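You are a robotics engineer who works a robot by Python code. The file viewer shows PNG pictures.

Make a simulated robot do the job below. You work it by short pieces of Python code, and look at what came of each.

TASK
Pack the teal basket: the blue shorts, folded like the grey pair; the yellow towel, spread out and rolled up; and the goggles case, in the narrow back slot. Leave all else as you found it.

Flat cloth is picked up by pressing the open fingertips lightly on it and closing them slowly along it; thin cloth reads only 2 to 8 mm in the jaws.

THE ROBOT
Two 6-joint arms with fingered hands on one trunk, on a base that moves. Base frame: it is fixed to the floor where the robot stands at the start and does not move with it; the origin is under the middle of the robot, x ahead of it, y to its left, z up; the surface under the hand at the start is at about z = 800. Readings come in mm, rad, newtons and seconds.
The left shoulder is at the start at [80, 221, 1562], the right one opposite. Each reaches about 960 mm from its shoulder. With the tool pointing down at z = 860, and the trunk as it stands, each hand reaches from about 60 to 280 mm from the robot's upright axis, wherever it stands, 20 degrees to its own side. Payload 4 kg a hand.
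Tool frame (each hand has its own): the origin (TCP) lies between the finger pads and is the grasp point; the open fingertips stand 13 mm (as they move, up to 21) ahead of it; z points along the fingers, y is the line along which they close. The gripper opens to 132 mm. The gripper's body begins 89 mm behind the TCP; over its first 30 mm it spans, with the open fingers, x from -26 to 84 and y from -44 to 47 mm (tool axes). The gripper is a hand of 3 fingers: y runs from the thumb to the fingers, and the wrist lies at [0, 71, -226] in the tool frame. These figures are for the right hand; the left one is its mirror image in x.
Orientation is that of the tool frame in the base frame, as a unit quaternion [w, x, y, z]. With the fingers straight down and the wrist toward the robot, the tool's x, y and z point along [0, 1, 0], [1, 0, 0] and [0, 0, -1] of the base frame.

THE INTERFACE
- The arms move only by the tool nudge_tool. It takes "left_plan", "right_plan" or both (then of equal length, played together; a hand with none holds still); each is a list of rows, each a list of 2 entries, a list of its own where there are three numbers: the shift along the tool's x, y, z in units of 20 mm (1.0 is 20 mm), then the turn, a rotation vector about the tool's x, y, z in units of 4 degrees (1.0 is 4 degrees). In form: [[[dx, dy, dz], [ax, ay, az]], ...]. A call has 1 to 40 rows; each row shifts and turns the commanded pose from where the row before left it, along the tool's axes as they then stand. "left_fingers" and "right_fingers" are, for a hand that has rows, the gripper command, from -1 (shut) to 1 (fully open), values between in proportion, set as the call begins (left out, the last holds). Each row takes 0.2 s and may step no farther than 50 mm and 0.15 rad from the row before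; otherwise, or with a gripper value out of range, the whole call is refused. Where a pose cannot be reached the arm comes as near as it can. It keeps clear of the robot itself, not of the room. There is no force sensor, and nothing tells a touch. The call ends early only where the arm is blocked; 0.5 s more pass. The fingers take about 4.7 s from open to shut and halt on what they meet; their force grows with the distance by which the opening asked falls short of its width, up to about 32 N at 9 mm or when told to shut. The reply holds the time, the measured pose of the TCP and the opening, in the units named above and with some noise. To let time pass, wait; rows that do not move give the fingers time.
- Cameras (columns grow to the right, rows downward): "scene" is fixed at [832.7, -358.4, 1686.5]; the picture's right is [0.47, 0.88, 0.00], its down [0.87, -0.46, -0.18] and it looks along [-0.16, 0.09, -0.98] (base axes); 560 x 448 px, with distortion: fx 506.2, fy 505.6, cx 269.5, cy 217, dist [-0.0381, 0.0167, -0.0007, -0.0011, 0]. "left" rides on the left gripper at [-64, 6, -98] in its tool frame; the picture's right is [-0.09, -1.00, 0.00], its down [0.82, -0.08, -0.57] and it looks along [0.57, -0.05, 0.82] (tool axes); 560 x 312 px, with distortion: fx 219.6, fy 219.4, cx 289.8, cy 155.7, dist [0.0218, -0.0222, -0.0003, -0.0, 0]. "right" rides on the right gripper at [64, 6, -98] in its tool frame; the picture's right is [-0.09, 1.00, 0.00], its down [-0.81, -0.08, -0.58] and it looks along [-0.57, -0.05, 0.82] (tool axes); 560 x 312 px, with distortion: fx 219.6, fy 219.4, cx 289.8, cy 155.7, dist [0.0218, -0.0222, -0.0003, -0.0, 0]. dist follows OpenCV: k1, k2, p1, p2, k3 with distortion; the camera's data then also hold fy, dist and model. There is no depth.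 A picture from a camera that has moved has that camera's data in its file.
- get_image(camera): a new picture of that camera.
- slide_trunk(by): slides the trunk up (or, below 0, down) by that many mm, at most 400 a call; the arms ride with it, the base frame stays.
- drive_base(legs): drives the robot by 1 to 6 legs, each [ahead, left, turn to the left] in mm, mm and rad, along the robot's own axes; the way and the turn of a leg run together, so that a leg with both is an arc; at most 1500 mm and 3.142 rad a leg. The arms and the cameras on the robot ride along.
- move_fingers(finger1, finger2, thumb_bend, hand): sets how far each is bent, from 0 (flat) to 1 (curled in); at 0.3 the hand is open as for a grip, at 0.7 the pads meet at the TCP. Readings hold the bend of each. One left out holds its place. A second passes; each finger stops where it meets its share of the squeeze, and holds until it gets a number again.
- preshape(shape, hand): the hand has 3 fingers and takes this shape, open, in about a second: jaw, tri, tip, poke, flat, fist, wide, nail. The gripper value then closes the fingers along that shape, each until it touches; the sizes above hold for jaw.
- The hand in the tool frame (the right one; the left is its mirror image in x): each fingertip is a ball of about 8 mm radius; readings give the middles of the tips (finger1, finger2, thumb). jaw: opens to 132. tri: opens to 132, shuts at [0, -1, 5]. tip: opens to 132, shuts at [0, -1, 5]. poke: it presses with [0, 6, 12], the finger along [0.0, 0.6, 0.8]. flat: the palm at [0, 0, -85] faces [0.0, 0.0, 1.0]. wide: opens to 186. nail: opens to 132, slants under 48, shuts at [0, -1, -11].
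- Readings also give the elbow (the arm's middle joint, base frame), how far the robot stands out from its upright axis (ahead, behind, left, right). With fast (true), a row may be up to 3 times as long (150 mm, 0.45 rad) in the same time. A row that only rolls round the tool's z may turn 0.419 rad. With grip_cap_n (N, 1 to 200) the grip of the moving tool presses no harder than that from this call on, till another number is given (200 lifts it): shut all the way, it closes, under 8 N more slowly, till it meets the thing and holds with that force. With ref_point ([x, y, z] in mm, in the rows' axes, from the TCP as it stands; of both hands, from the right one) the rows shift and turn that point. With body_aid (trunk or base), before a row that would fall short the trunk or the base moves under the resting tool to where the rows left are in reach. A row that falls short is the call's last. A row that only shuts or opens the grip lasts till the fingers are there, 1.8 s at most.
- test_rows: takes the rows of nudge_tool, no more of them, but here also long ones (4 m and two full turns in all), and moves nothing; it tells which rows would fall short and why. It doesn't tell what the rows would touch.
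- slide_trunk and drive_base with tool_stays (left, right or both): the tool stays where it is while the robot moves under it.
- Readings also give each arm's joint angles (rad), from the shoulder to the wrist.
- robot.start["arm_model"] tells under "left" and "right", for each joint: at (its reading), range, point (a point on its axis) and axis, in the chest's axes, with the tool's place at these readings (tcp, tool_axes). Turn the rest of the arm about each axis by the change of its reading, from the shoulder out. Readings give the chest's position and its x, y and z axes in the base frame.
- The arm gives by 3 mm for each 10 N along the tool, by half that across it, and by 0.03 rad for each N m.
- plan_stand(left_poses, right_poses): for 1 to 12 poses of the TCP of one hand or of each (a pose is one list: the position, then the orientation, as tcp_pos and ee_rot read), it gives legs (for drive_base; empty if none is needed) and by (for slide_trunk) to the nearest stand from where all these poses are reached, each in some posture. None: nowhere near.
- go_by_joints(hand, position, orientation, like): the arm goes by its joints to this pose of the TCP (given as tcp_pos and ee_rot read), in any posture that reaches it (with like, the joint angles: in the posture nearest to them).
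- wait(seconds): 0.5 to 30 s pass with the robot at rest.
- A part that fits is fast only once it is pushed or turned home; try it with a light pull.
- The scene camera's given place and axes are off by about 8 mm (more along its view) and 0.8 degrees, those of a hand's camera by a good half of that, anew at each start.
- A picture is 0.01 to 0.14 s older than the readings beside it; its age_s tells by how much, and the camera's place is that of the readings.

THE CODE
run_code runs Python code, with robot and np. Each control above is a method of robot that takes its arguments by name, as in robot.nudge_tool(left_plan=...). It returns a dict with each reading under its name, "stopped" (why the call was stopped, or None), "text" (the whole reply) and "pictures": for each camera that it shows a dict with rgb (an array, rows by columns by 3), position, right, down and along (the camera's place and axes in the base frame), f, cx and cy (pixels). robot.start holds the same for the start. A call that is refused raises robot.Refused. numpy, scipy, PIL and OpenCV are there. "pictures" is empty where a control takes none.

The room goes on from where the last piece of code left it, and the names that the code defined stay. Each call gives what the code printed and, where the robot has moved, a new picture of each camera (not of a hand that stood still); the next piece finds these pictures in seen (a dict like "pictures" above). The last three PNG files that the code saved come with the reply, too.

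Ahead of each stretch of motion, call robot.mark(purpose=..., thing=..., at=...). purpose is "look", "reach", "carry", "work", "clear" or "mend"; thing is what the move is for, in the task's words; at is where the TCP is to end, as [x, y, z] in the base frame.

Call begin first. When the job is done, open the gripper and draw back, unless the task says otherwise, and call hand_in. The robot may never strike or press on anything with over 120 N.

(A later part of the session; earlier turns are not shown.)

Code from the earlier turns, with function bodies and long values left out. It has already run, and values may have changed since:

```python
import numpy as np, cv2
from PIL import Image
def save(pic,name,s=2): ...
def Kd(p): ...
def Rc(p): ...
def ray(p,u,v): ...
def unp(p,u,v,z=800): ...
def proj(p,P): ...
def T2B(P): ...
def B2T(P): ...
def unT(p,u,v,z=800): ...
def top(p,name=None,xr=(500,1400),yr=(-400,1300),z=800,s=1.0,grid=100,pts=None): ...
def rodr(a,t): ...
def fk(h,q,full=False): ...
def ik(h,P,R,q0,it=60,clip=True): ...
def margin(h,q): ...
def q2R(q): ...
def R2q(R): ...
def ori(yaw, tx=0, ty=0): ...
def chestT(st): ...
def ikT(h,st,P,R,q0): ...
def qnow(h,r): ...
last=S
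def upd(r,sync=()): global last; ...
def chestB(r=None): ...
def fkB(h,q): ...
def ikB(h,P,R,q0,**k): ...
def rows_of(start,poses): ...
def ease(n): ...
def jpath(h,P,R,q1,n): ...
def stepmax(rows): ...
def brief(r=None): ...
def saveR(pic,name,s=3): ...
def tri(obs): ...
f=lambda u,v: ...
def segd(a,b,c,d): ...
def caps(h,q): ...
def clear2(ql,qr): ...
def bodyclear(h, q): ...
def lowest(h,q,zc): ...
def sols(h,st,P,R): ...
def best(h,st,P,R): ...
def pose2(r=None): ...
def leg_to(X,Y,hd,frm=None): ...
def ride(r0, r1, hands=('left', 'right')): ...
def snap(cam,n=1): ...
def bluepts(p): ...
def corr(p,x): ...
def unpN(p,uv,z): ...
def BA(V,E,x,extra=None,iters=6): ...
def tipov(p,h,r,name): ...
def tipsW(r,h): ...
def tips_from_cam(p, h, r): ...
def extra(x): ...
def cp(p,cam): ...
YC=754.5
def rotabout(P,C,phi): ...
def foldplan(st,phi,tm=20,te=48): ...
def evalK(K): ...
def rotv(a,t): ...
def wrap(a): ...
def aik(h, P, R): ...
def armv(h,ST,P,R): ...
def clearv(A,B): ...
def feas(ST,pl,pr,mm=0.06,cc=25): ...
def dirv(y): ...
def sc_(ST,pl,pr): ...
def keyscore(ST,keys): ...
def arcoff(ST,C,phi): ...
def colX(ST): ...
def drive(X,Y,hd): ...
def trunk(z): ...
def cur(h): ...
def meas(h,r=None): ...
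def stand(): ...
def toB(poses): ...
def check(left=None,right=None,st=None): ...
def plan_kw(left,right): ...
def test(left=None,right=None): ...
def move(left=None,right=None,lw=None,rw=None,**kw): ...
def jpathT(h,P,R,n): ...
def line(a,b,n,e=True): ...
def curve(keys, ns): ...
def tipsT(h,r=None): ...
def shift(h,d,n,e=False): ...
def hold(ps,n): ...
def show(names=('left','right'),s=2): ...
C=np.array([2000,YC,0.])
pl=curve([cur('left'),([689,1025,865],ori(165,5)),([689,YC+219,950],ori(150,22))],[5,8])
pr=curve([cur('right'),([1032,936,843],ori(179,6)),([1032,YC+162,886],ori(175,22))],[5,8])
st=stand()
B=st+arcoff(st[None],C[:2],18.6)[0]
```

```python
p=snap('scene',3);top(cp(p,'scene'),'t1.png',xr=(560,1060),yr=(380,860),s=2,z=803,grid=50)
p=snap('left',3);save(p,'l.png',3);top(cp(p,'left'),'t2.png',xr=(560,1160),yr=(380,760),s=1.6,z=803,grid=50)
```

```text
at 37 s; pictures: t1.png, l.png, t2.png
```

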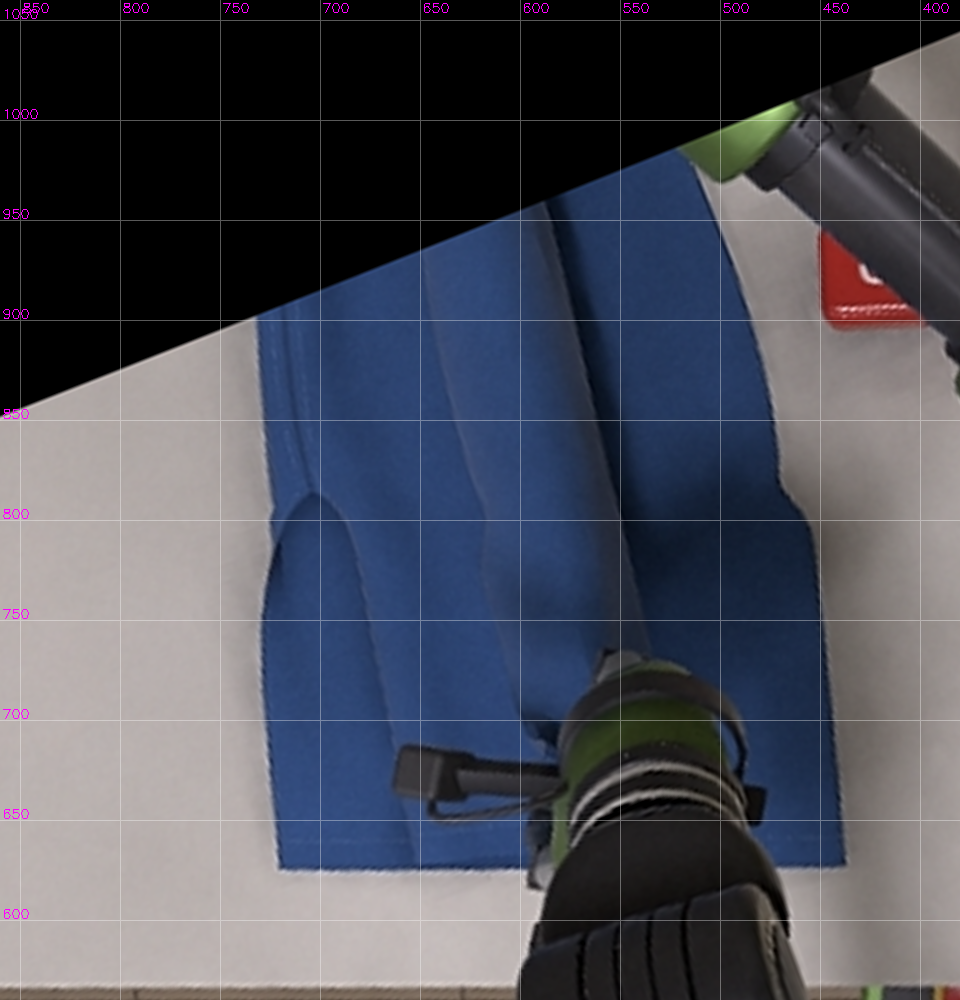

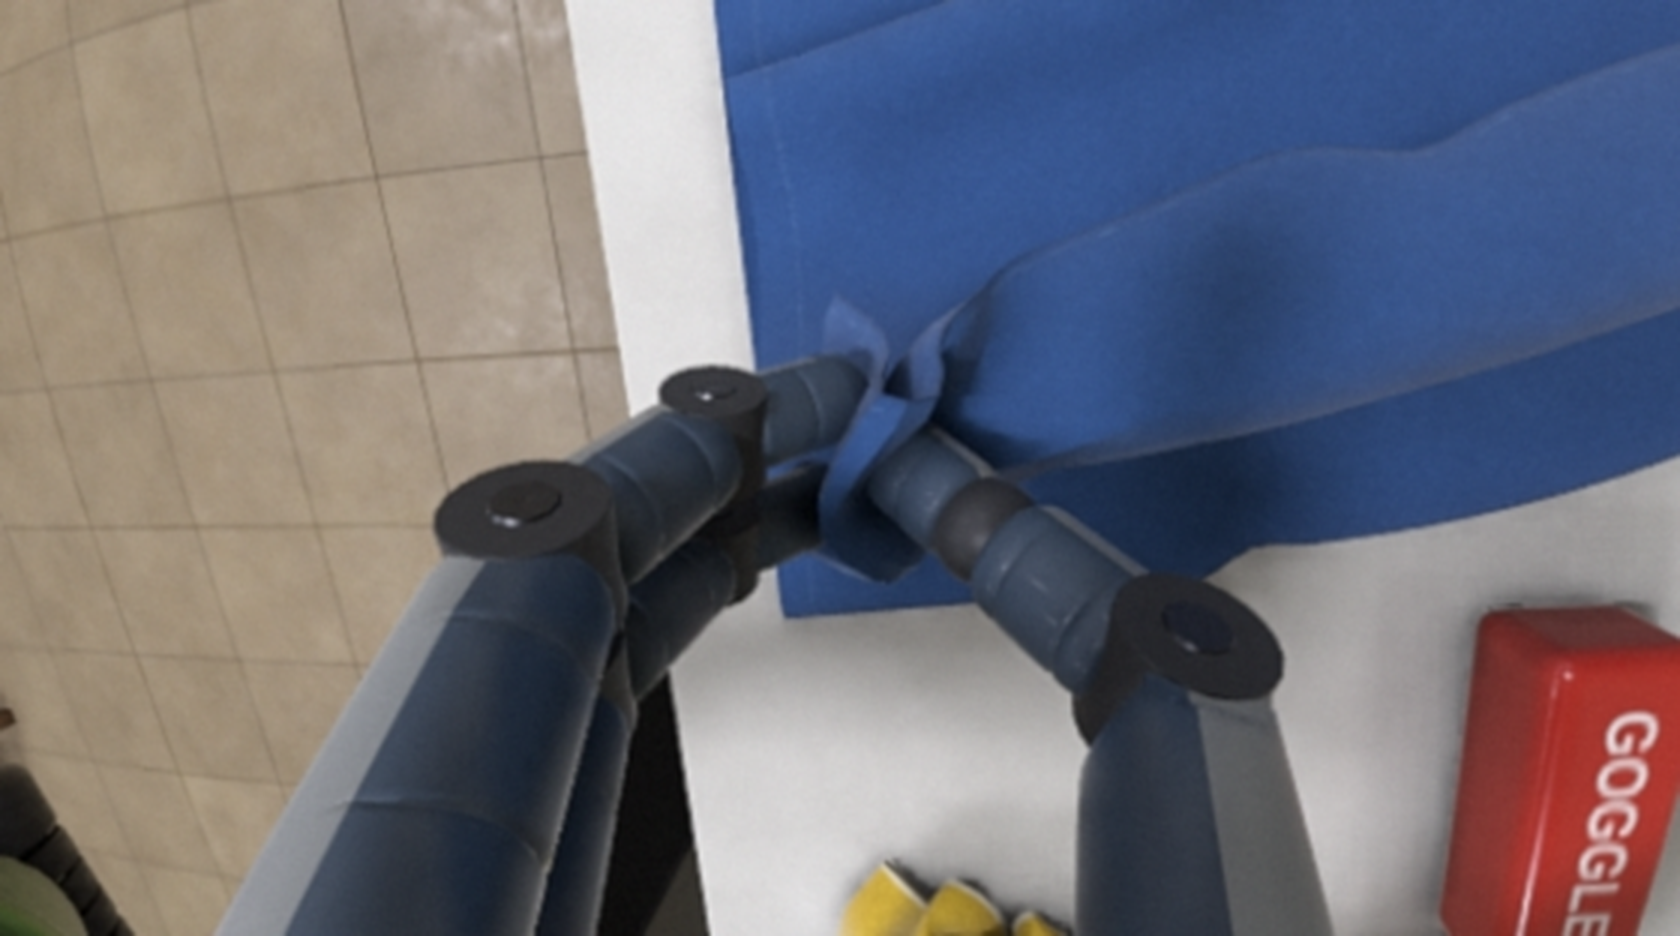

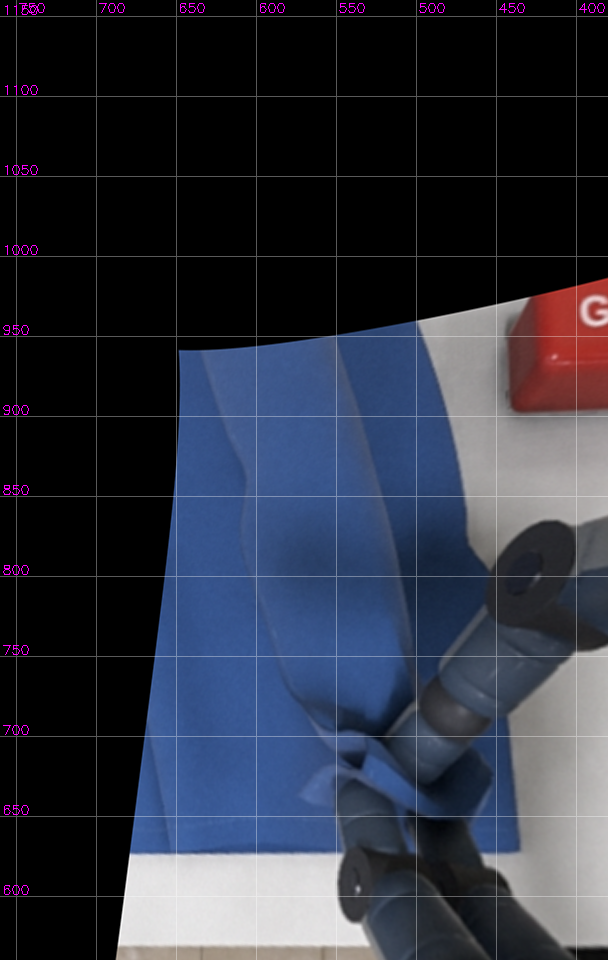

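```python
kl=[cur('left'),([689,680,1020],ori(160,35)),([689,825,1052],ori(165,40)),([689,700,1052],ori(160,45))]
kr=[cur('right'),([1030,700,935],ori(190,38)),([1030,797,962],ori(188,45)),([1030,720,962],ori(190,46))]
pl=curve(kl,[7,8,8]);pr=curve(kr,[7,8,8])
pl2=line(kl[-1],([689,478,826],ori(158,48)),18);pr2=line(kr[-1],([1030,578,828],ori(188,46)),18)
o=check(pl+pl2,pr+pr2);test(pl+pl2[:17],pr+pr2[:17])
print(o['right']['m'].round(2),o['left']['m'].round(2))
```

```text
41 rows arms clear 46@40 | left margin 0.27@3 body 47 low 901 dq 0.07 step [30.3, 0.043] | right margin 0.41@14 body 139 low 915 dq 0.08 step [19.0, 0.046]
every row is in reach
[0.68 0.72 0.76 0.81 0.82 0.81 0.79 0.74 0.69 0.63 0.56 0.5  0.45 0.42
 0.41 0.42 0.44 0.48 0.52 0.58 0.65 0.72 0.8  0.81 0.83 0.84 0.85 0.87
 0.88 0.89 0.9  0.91 0.92 0.93 0.92 0.9  0.89 0.88 0.86 0.85 0.84] [0.29 0.28 0.27 0.27 0.28 0.29 0.3  0.31 0.32 0.33 0.35 0.37 0.39 0.41
 0.43 0.43 0.42 0.42 0.41 0.4  0.38 0.37 0.35 0.37 0.36 0.36 0.36 0.36
 0.36 0.37 0.39 0.4  0.43 0.45 0.48 0.51 0.52 0.47 0.43 0.39 0.36]
at 37 s; pictures: scene
```

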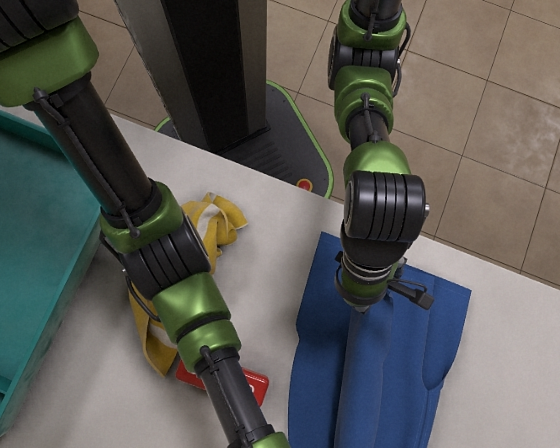

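```python
robot.mark(purpose='mend',thing='blue shorts',at=list(T2B([689,825,1052])))
move(pl[:15],pr[:15]);brief()
```

```text
t 40.4 stopped None base [389.9, -216.3, 0.003] T [ 421.  167. 1340.]
left T [ 688.6  825.  1052.1] cmd-err [-0.4 -0.   0.1] 0.3 w 0.9 q [-0.09  0.44  1.94  0.19 -1.6   1.92]
right T [1029.2  797.2  961.4] cmd-err [-0.8  0.2 -0.6] 0.3 w 2.7 q [-0.16  0.76  0.98 -0.37 -0.72 -1.8 ]
at 41 s; pictures: scene, right, left
```

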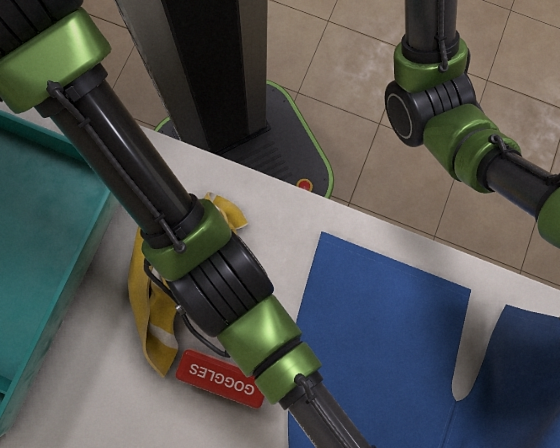

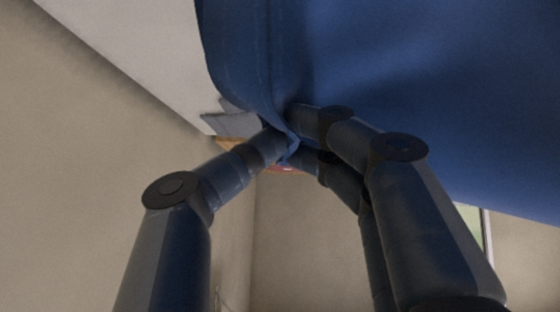

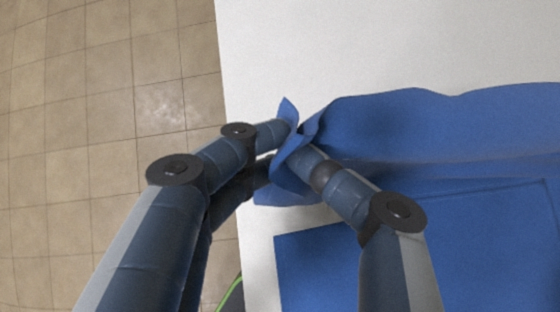

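```python
robot.mark(purpose='work',thing='blue shorts',at=list(T2B([689,478,826])))
pl=curve([cur('left'),([689,705,1050],ori(160,45)),([689,525,875],ori(158,48))],[8,13]);pr=curve([cur('right'),([1030,722,960],ori(190,46)),([1030,607,857],ori(188,46))],[8,13])
check(pl,pr);move(pl,pr);brief()
p=snap('scene',3);top(cp(p,'scene'),'t1.png',xr=(560,1060),yr=(380,860),s=2,z=803,grid=50)
```

```text
21 rows arms clear 76@20 | left margin 0.32@12 body 53 low 901 dq 0.06 step [25.1, 0.015] | right margin 0.47@0 body 155 low 928 dq 0.06 step [15.1, 0.005]
t 45.9 stopped None base [389.9, -216.3, 0.003] T [ 420.  165. 1340.]
left T [688.2 524.7 873.9] cmd-err [-0.8 -0.3 -1.1] 0.2 w 0.9 q [-0.85 -0.13  2.05 -0.43 -1.23  2.45]
right T [1029.5  606.6  857.2] cmd-err [-0.5 -0.4  0.2] 0.5 w 2.7 q [ 0.05  0.26  1.48 -0.09 -0.67 -2.1 ]
at 46 s; pictures: scene, right, left, t1.png
```

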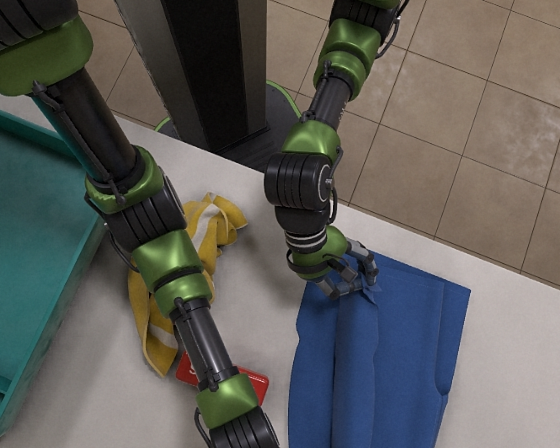

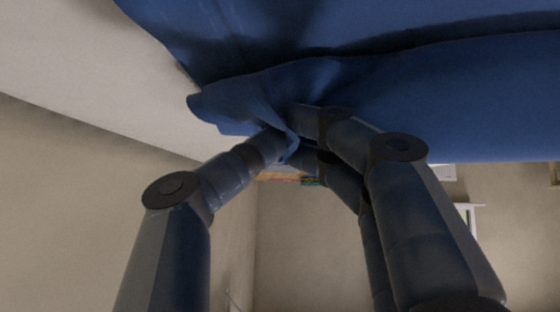

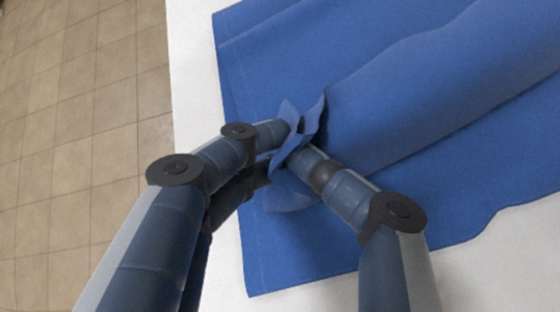

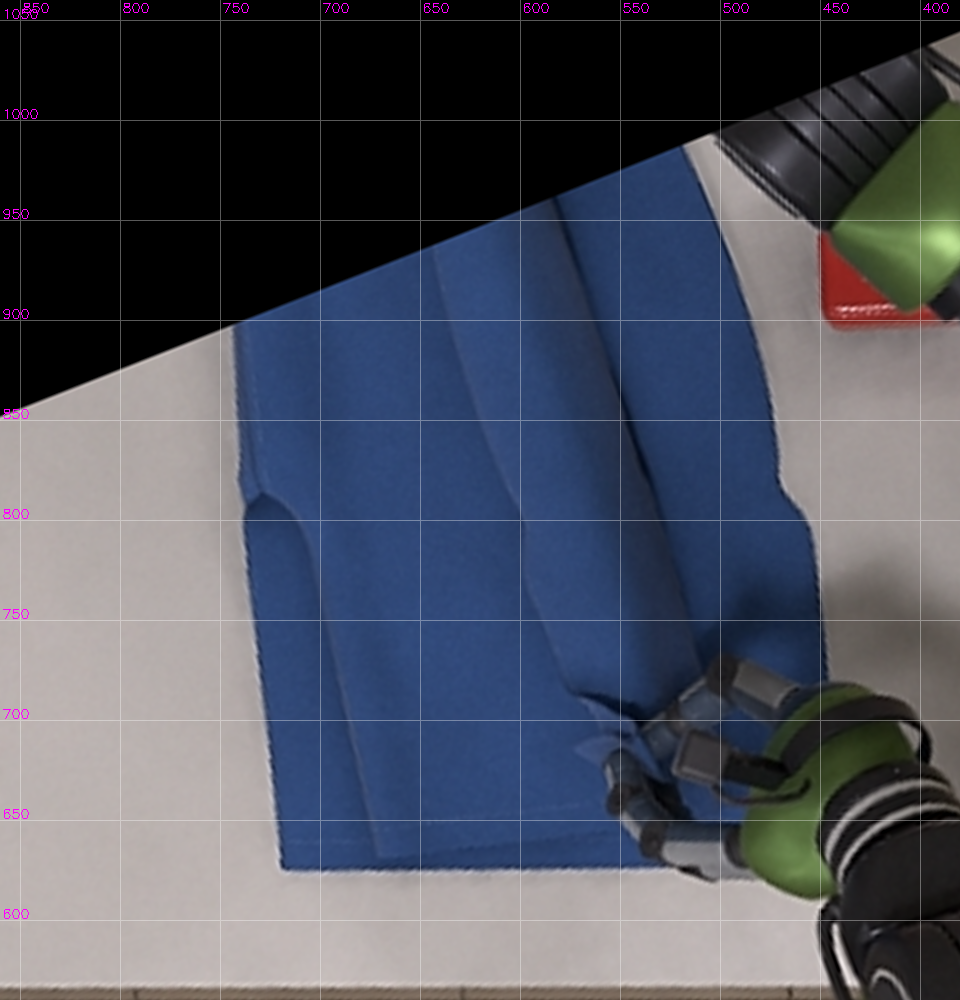

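```python
robot.mark(purpose='mend',thing='blue shorts',at=list(T2B([686,566,872])))
pl=curve([cur('left'),([689,690,1010],ori(160,45)),([688,815,1050],ori(163,42)),([686,715,1040],ori(160,46)),([684,568,872],ori(158,50))],[8,7,7,13])
pr=curve([cur('right'),([1030,705,930],ori(188,46)),([1030,790,960],ori(188,46)),([1030,728,956],ori(189,46)),([1030,614,856],ori(188,47))],[8,7,7,13])
check(pl,pr);move(pl,pr);brief()
p=snap('scene',3);top(cp(p,'scene'),'t1.png',xr=(560,1060),yr=(380,860),s=2,z=803,grid=50)
```

```text
35 rows arms clear 90@0 | left margin 0.35@26 body 54 low 901 dq 0.10 step [31.3, 0.012] | right margin 0.46@14 body 157 low 929 dq 0.06 step [17.1, 0.002]
t 53.5 stopped None base [389.9, -216.3, 0.003] T [ 420.  165. 1340.]
left T [683.7 567.3 871.2] cmd-err [-0.3 -0.7 -0.8] 0.2 w 0.9 q [-0.74 -0.14  2.04 -0.39 -1.15  2.34]
right T [1029.4  613.2  855.5] cmd-err [-0.6 -0.8 -0.5] 0.3 w 2.7 q [ 0.04  0.27  1.46 -0.09 -0.64 -2.09]
at 54 s; pictures: scene, right, left, t1.png
```

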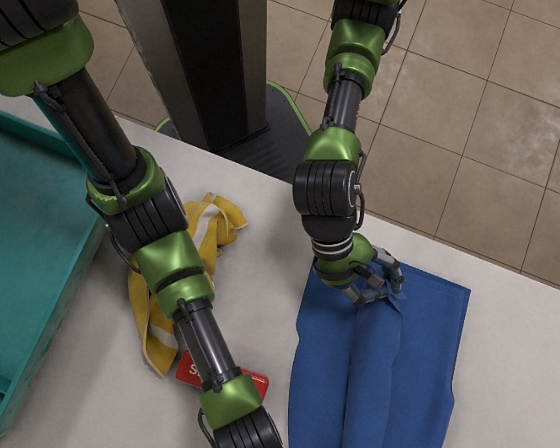

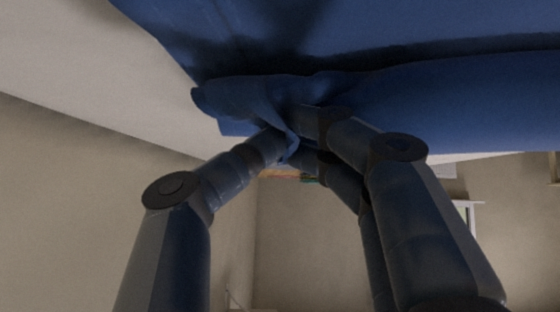

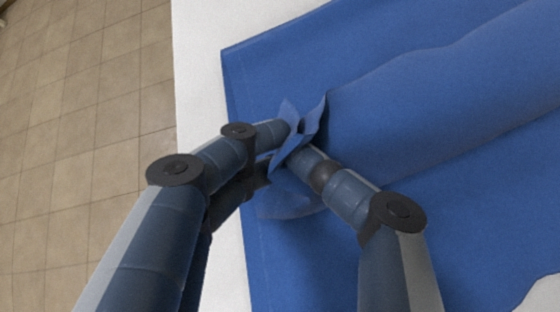

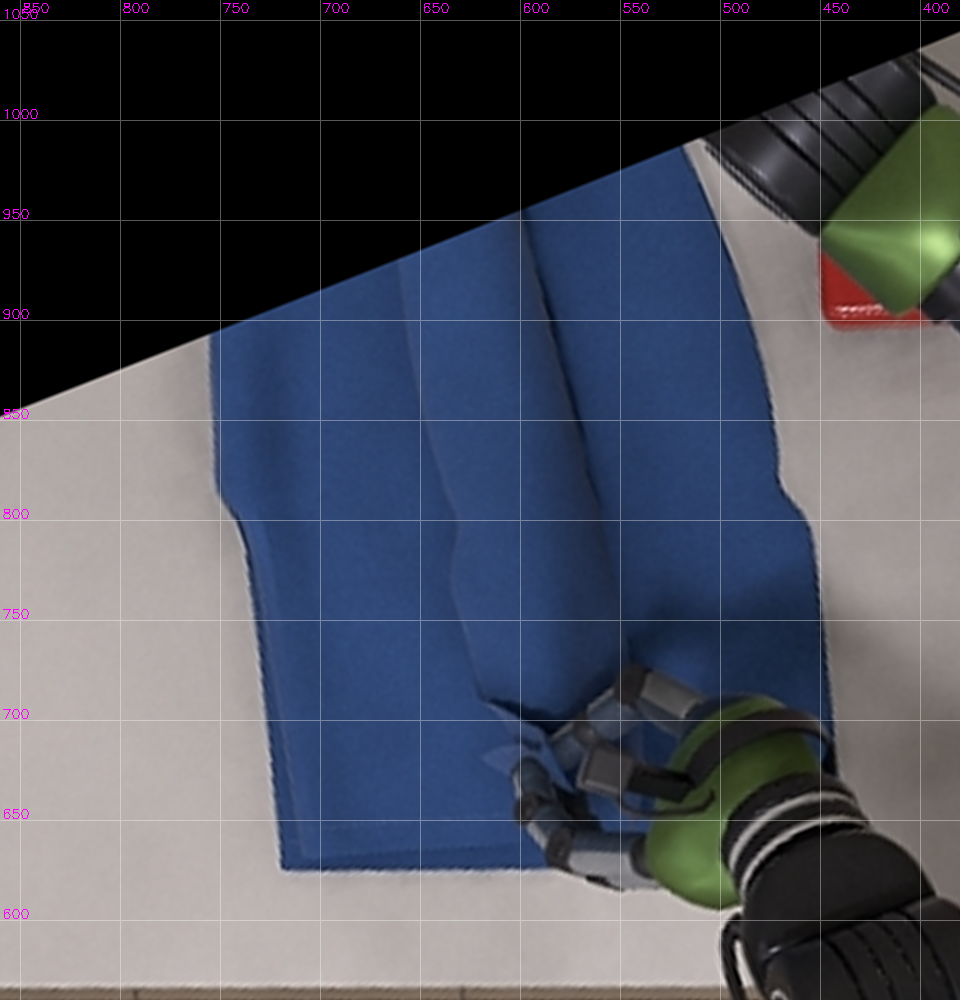

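```python
robot.mark(purpose='work',thing='blue shorts',at=list(T2B([682,538,830])))
pl=line(cur('left'),([682,538,830],ori(160,56)),6);pr=line(cur('right'),([1031,595,831],ori(186,49)),6)
check(pl,pr);move(pl,pr)
robot.mark(purpose='clear',thing='blue shorts',at=list(T2B([682,500,900])))
pl=curve([cur('left'),([680,536,832],ori(160,56)),([680,500,868],ori(160,48)),([690,490,930],ori(160,30))],[6,6,5])
pr=curve([cur('right'),([1033,593,833],ori(186,49)),([1033,560,868],ori(186,42)),([1030,555,930],ori(186,25))],[6,6,5])
check(pl,pr);move(pl,pr,lw=45,rw=45);brief()
p=snap('scene',3);top(cp(p,'scene'),'t1.png',xr=(560,1060),yr=(380,860),s=2,z=803,grid=50)
```

```text
6 rows arms clear 80@5 | left margin 0.41@5 body 52 low 901 dq 0.05 step [10.5, 0.022] | right margin 0.90@5 body 145 low 911 dq 0.03 step [6.4, 0.01]
17 rows arms clear 70@11 | left margin 0.34@16 body 49 low 901 dq 0.08 step [15.2, 0.063] | right margin 0.75@16 body 140 low 911 dq 0.09 step [15.0, 0.059]
t 60.3 stopped None base [389.9, -216.3, 0.003] T [ 420.  165. 1340.]
left T [689.6 489.4 929.7] cmd-err [-0.4 -0.6 -0.3] 0.5 w 44.8 q [-0.79 -0.03  2.24 -0.14 -1.53  2.47]
right T [1029.8  554.6  929.2] cmd-err [-0.2 -0.4 -0.8] 0.6 w 44.1 q [ 0.03  0.36  1.7  -0.24 -1.26 -2.25]
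at 60 s; pictures: scene, right, left, t1.png
```

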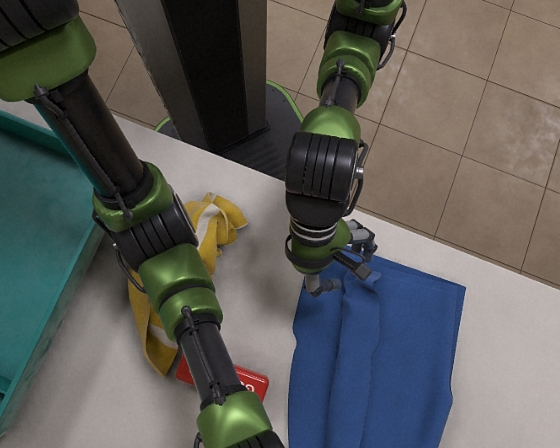

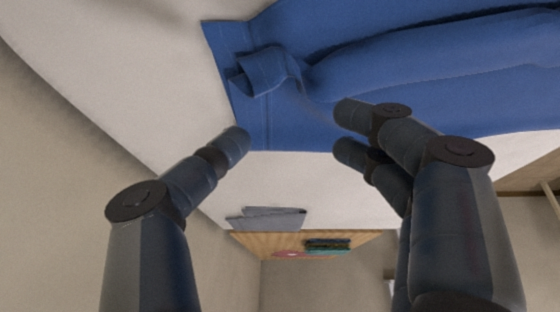

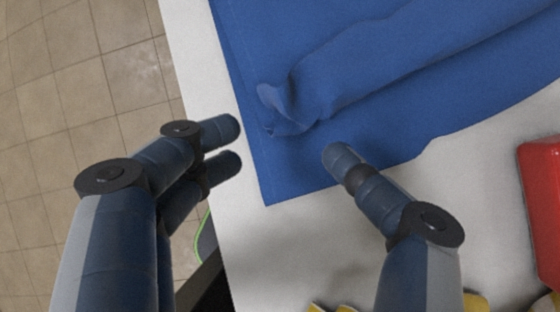

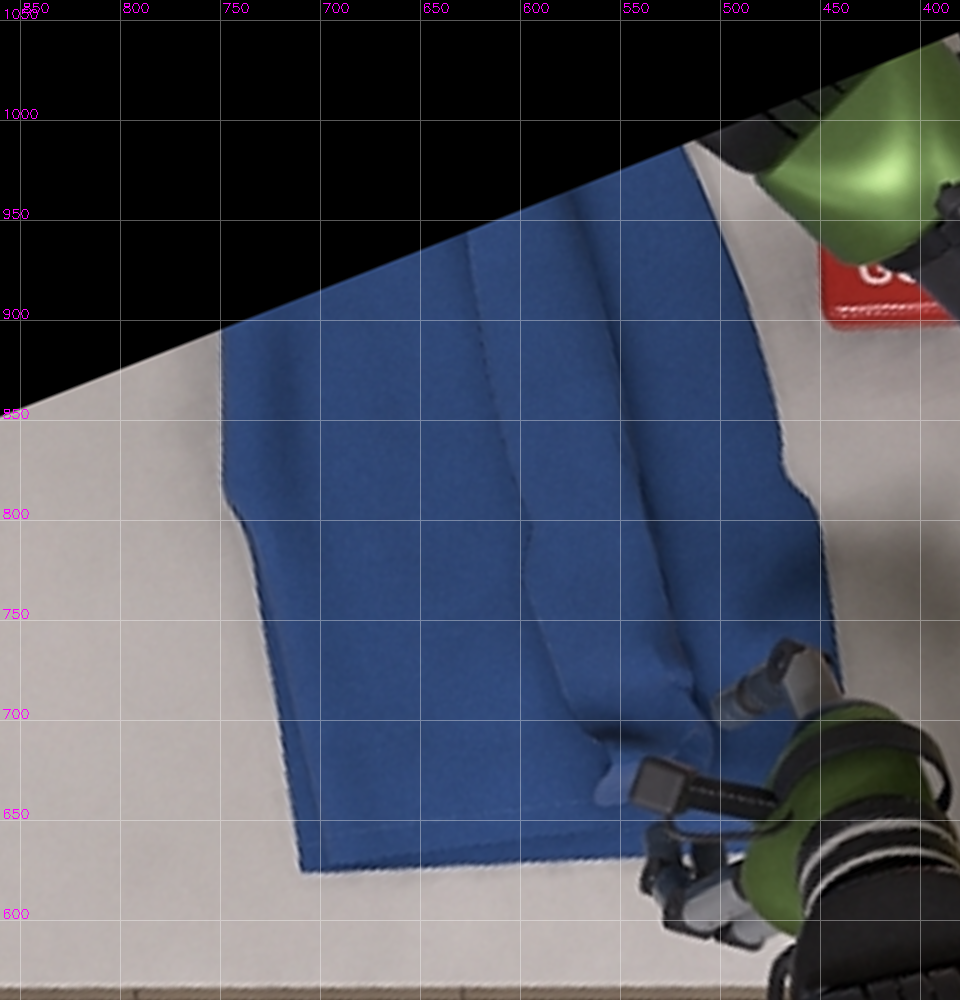

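```python
L5=snap('left',4);R5=snap('right',4)
def enh(im,lo=20,g=2.0): return np.clip((im.astype(float)-lo)*g,0,255).astype(np.uint8)
Image.fromarray(enh(top(cp(L5,'left'),None,xr=(590,1000),yr=(400,760),s=2.6,z=810,grid=50))).save('t1.png')
Image.fromarray(enh(top(cp(R5,'right'),None,xr=(760,1150),yr=(440,800),s=2.6,z=810,grid=50))).save('t2.png')
a=cv2.resize(enh(L5['rgb'][40:180,220:420]),None,fx=4,fy=4,interpolation=cv2.INTER_CUBIC);b=cv2.resize(enh(R5['rgb'][0:140,190:390]),None,fx=4,fy=4,interpolation=cv2.INTER_CUBIC)
Image.fromarray(np.hstack([a,b])).save('t3.png')
```

```text
at 60 s; pictures: t1.png, t2.png, t3.png
```

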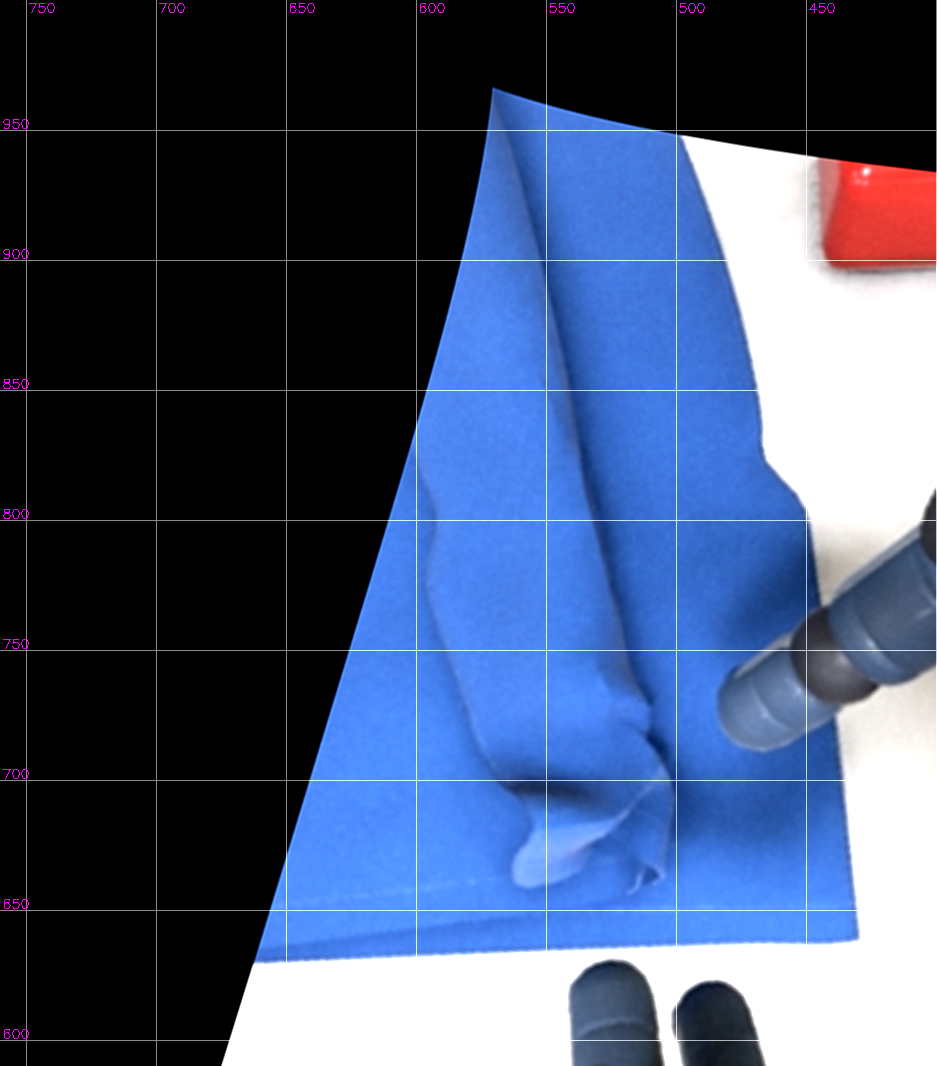

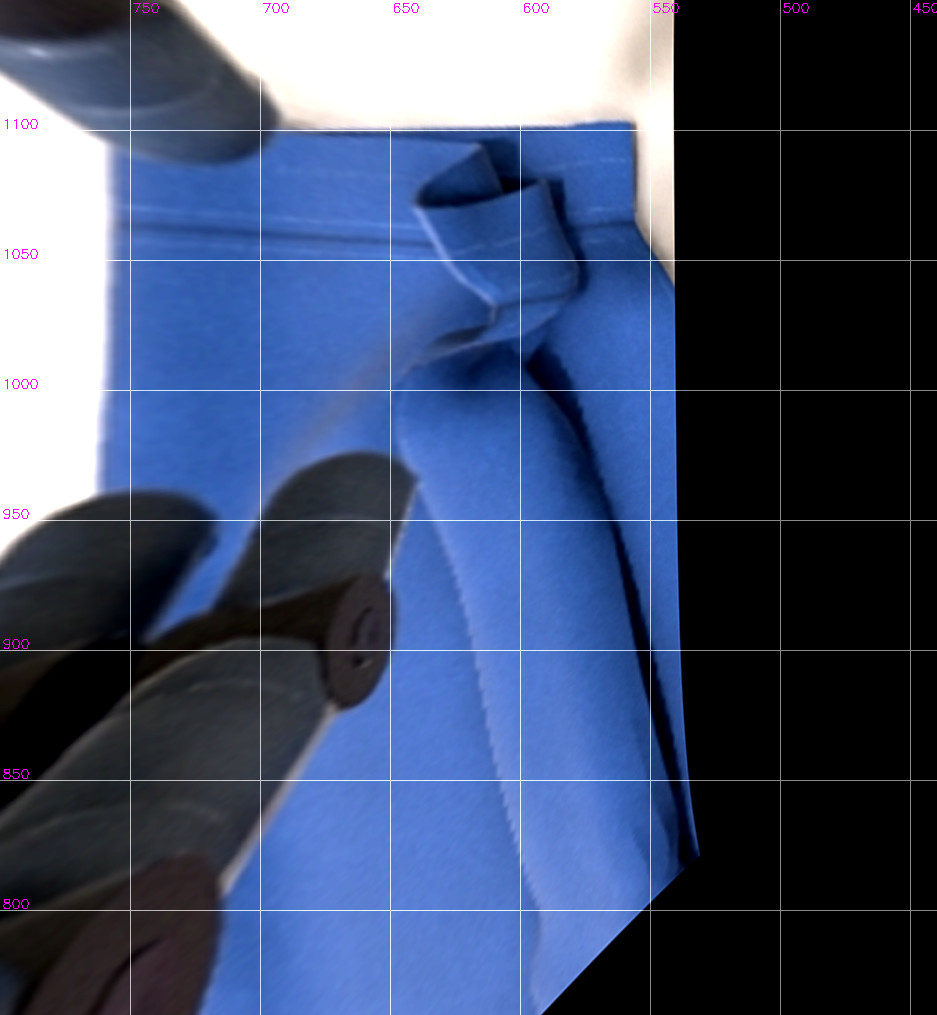

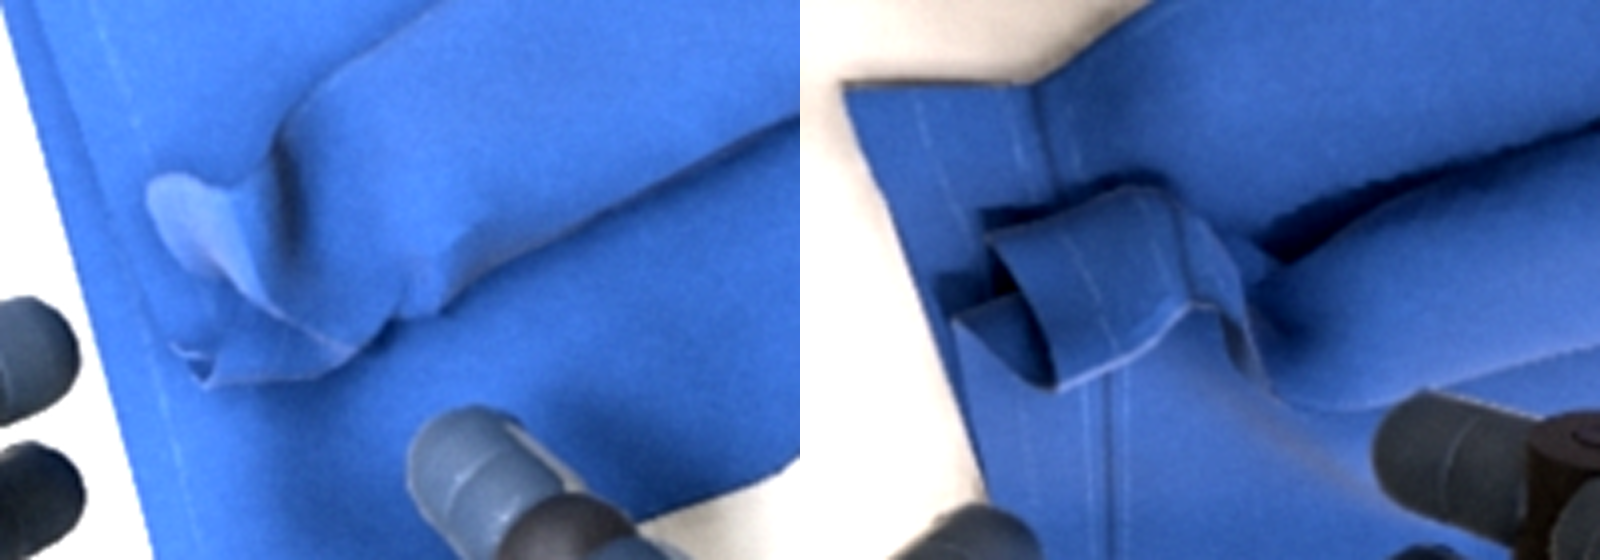

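```python
st=stand()
def low_pose(xy,R,w,zb):
    # level the thumb with the lower finger and put their undersides at zb
    tp=np.array([[12,8+w/2,4.6],[-12,8+w/2,4.6],[0,-9-w/2,3.8]])
    for _ in range(4):
        z=(tp@R.T)[:,2]; d=min(z[:2])-z[2]
        R=R@rodr([1,0,0],d/(17+w)*(1 if R[2,2]<0 else -1)/abs(R[2,2]))
    z=(tp@R.T)[:,2]
    return np.array([xy[0],xy[1],zb+8-z.min()]),R
for yl,tl,yr,tr in[(185,0,195,0),(175,0,195,0),(175,-10,195,10),(185,10,195,10),(180,0,195,20),(170,0,195,20)]:
    a=[low_pose(p,ori(yl,tl),70,808.5) for p in((748,580),(775,460))];b=[low_pose(p,ori(yr,tr),70,808.5) for p in((950,625),(980,510))]
    print(yl,tl,yr,tr,end=' ');o=check(a,b);
print((np.array([[12,43,4.6],[-12,43,4.6],[0,-44,3.8]])@b[0][1].T+b[0][0]).round(1))
```

```text
185 0 195 0 2 rows arms clear 18@1 | left margin -0.01@1 body 67 low 910 dq 0.52 step [153.0, 0.677] | right margin 0.58@1 body 161 low 935 dq 0.60 step [152.5, 0.465]
175 0 195 0 2 rows arms clear 22@1 | left margin 0.19@1 body 71 low 911 dq 0.54 step [153.0, 0.582] | right margin 0.58@1 body 161 low 935 dq 0.60 step [152.5, 0.465]
175 -10 195 10 2 rows arms clear 45@0 | left margin 0.20@1 body 87 low 916 dq 0.66 step [152.3, 0.735] | right margin 0.57@1 body 149 low 927 dq 0.47 step [151.8, 0.327]
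185 10 195 10 2 rows arms clear 10@1 | left margin -0.05@1 body 61 low 911 dq 0.49 step [152.3, 0.555] | right margin 0.57@1 body 149 low 927 dq 0.47 step [151.8, 0.327]
180 0 195 20 2 rows arms clear 62@0 | left margin 0.09@1 body 69 low 911 dq 0.53 step [153.0, 0.626] | right margin 0.54@1 body 139 low 921 dq 0.38 step [151.2, 0.245]
170 0 195 20 2 rows arms clear 62@0 | left margin 0.29@1 body 73 low 911 dq 0.58 step [153.0, 0.549] | right margin 0.54@1 body 139 low 921 dq 0.38 step [151.2, 0.245]
[[911.4 602.9 816.5]
 [905.2 624.7 824.4]
 [991.5 639.  816.5]]
at 60 s; pictures: none, as the robot has not moved
```

```python
robot.mark(purpose='mend',thing='blue shorts',at=list(T2B([775,515,821])))
a0=low_pose((758,580),ori(178,0),70,808.5);b0=low_pose((950,630),ori(195,20),70,808.5)
up=lambda a,d:(a[0]+np.array(d,float),a[1])
sd=np.array([-0.24,-0.97,0])
pl=curve([cur('left'),up(a0,[0,2,35]),a0],[8,4])+line(a0,up(a0,sd*65),8,False)
pr=curve([cur('right'),up(b0,[0,2,35]),b0],[8,4])+line(b0,up(b0,sd*65),8,False)
check(pl,pr);move(pl,pr,lw=70,rw=70);brief()
def sview(name='t1.png',xr=(560,1060),yr=(380,860),s=2,z=806):
    p=snap('scene',3);Image.fromarray(enh(top(cp(p,'scene'),None,xr=xr,yr=yr,s=s,z=z,grid=50),10,1.4)).save(name);return p
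sview();
```

```text
20 rows arms clear 49@6 | left margin 0.28@19 body 54 low 904 dq 0.10 step [25.3, 0.076] | right margin 0.70@19 body 143 low 927 dq 0.05 step [24.5, 0.031]
t 64.8 stopped None base [389.9, -216.3, 0.003] T [ 420.  165. 1340.]
left T [741.8 517.5 820.6] cmd-err [-0.6  0.5 -0.1] 0.2 w 69.7 q [-0.49  0.08  1.83  0.27 -1.27  2.72]
right T [932.4 566.7 823.4] cmd-err [-2.  -0.2  0.9] 0.5 w 69.7 q [-0.11  0.25  1.59 -0.2  -1.16 -2.31]
at 65 s; pictures: scene, right, left, t1.png
```

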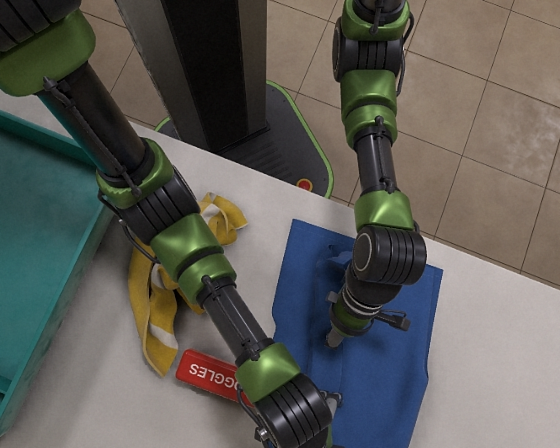

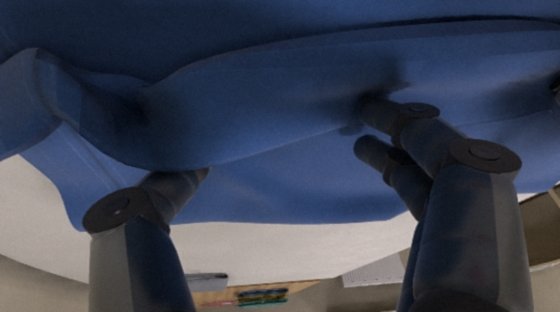

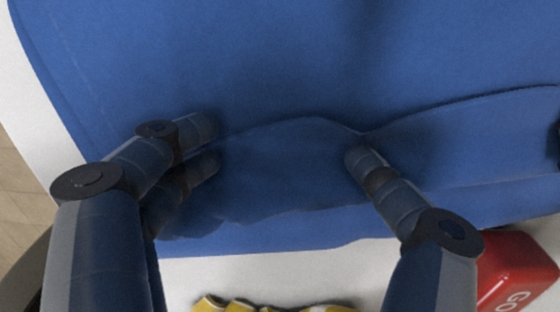

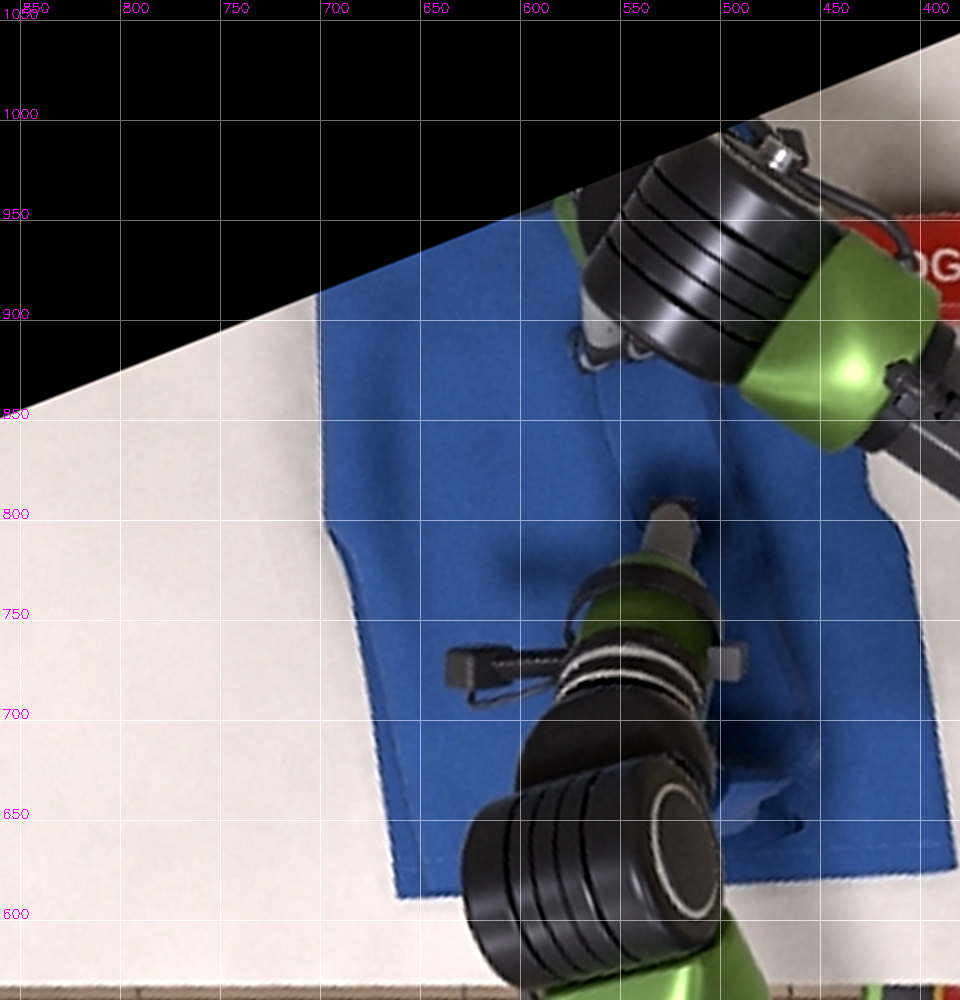

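```python
L6=snap('left',4);R6=snap('right',6)
Image.fromarray(cv2.resize(enh(R6['rgb'],10,2.4),None,fx=3,fy=3,interpolation=cv2.INTER_CUBIC)).save('r.png')
Image.fromarray(cv2.resize(enh(L6['rgb'],10,1.8),None,fx=3,fy=3,interpolation=cv2.INTER_CUBIC)).save('l.png')
print(tipsT('left').round(1),tipsT('right').round(1),B2T(R6['position']))
Image.fromarray(enh(top(cp(R6,'right'),None,xr=(760,1150),yr=(440,800),s=2.6,z=810,grid=50,pts=tipsT('right')),10,2.4)).save('t2.png')
```

```text
[[700.1 530.5 816. ]
 [698.2 507.6 816.1]
 [785.8 516.  816.1]] [[893.8 544.3 817. ]
 [887.8 566.7 825.6]
 [974.4 581.6 817.3]] [959.04124423 477.11154028 893.7       ]
at 65 s; pictures: r.png, l.png, t2.png
```

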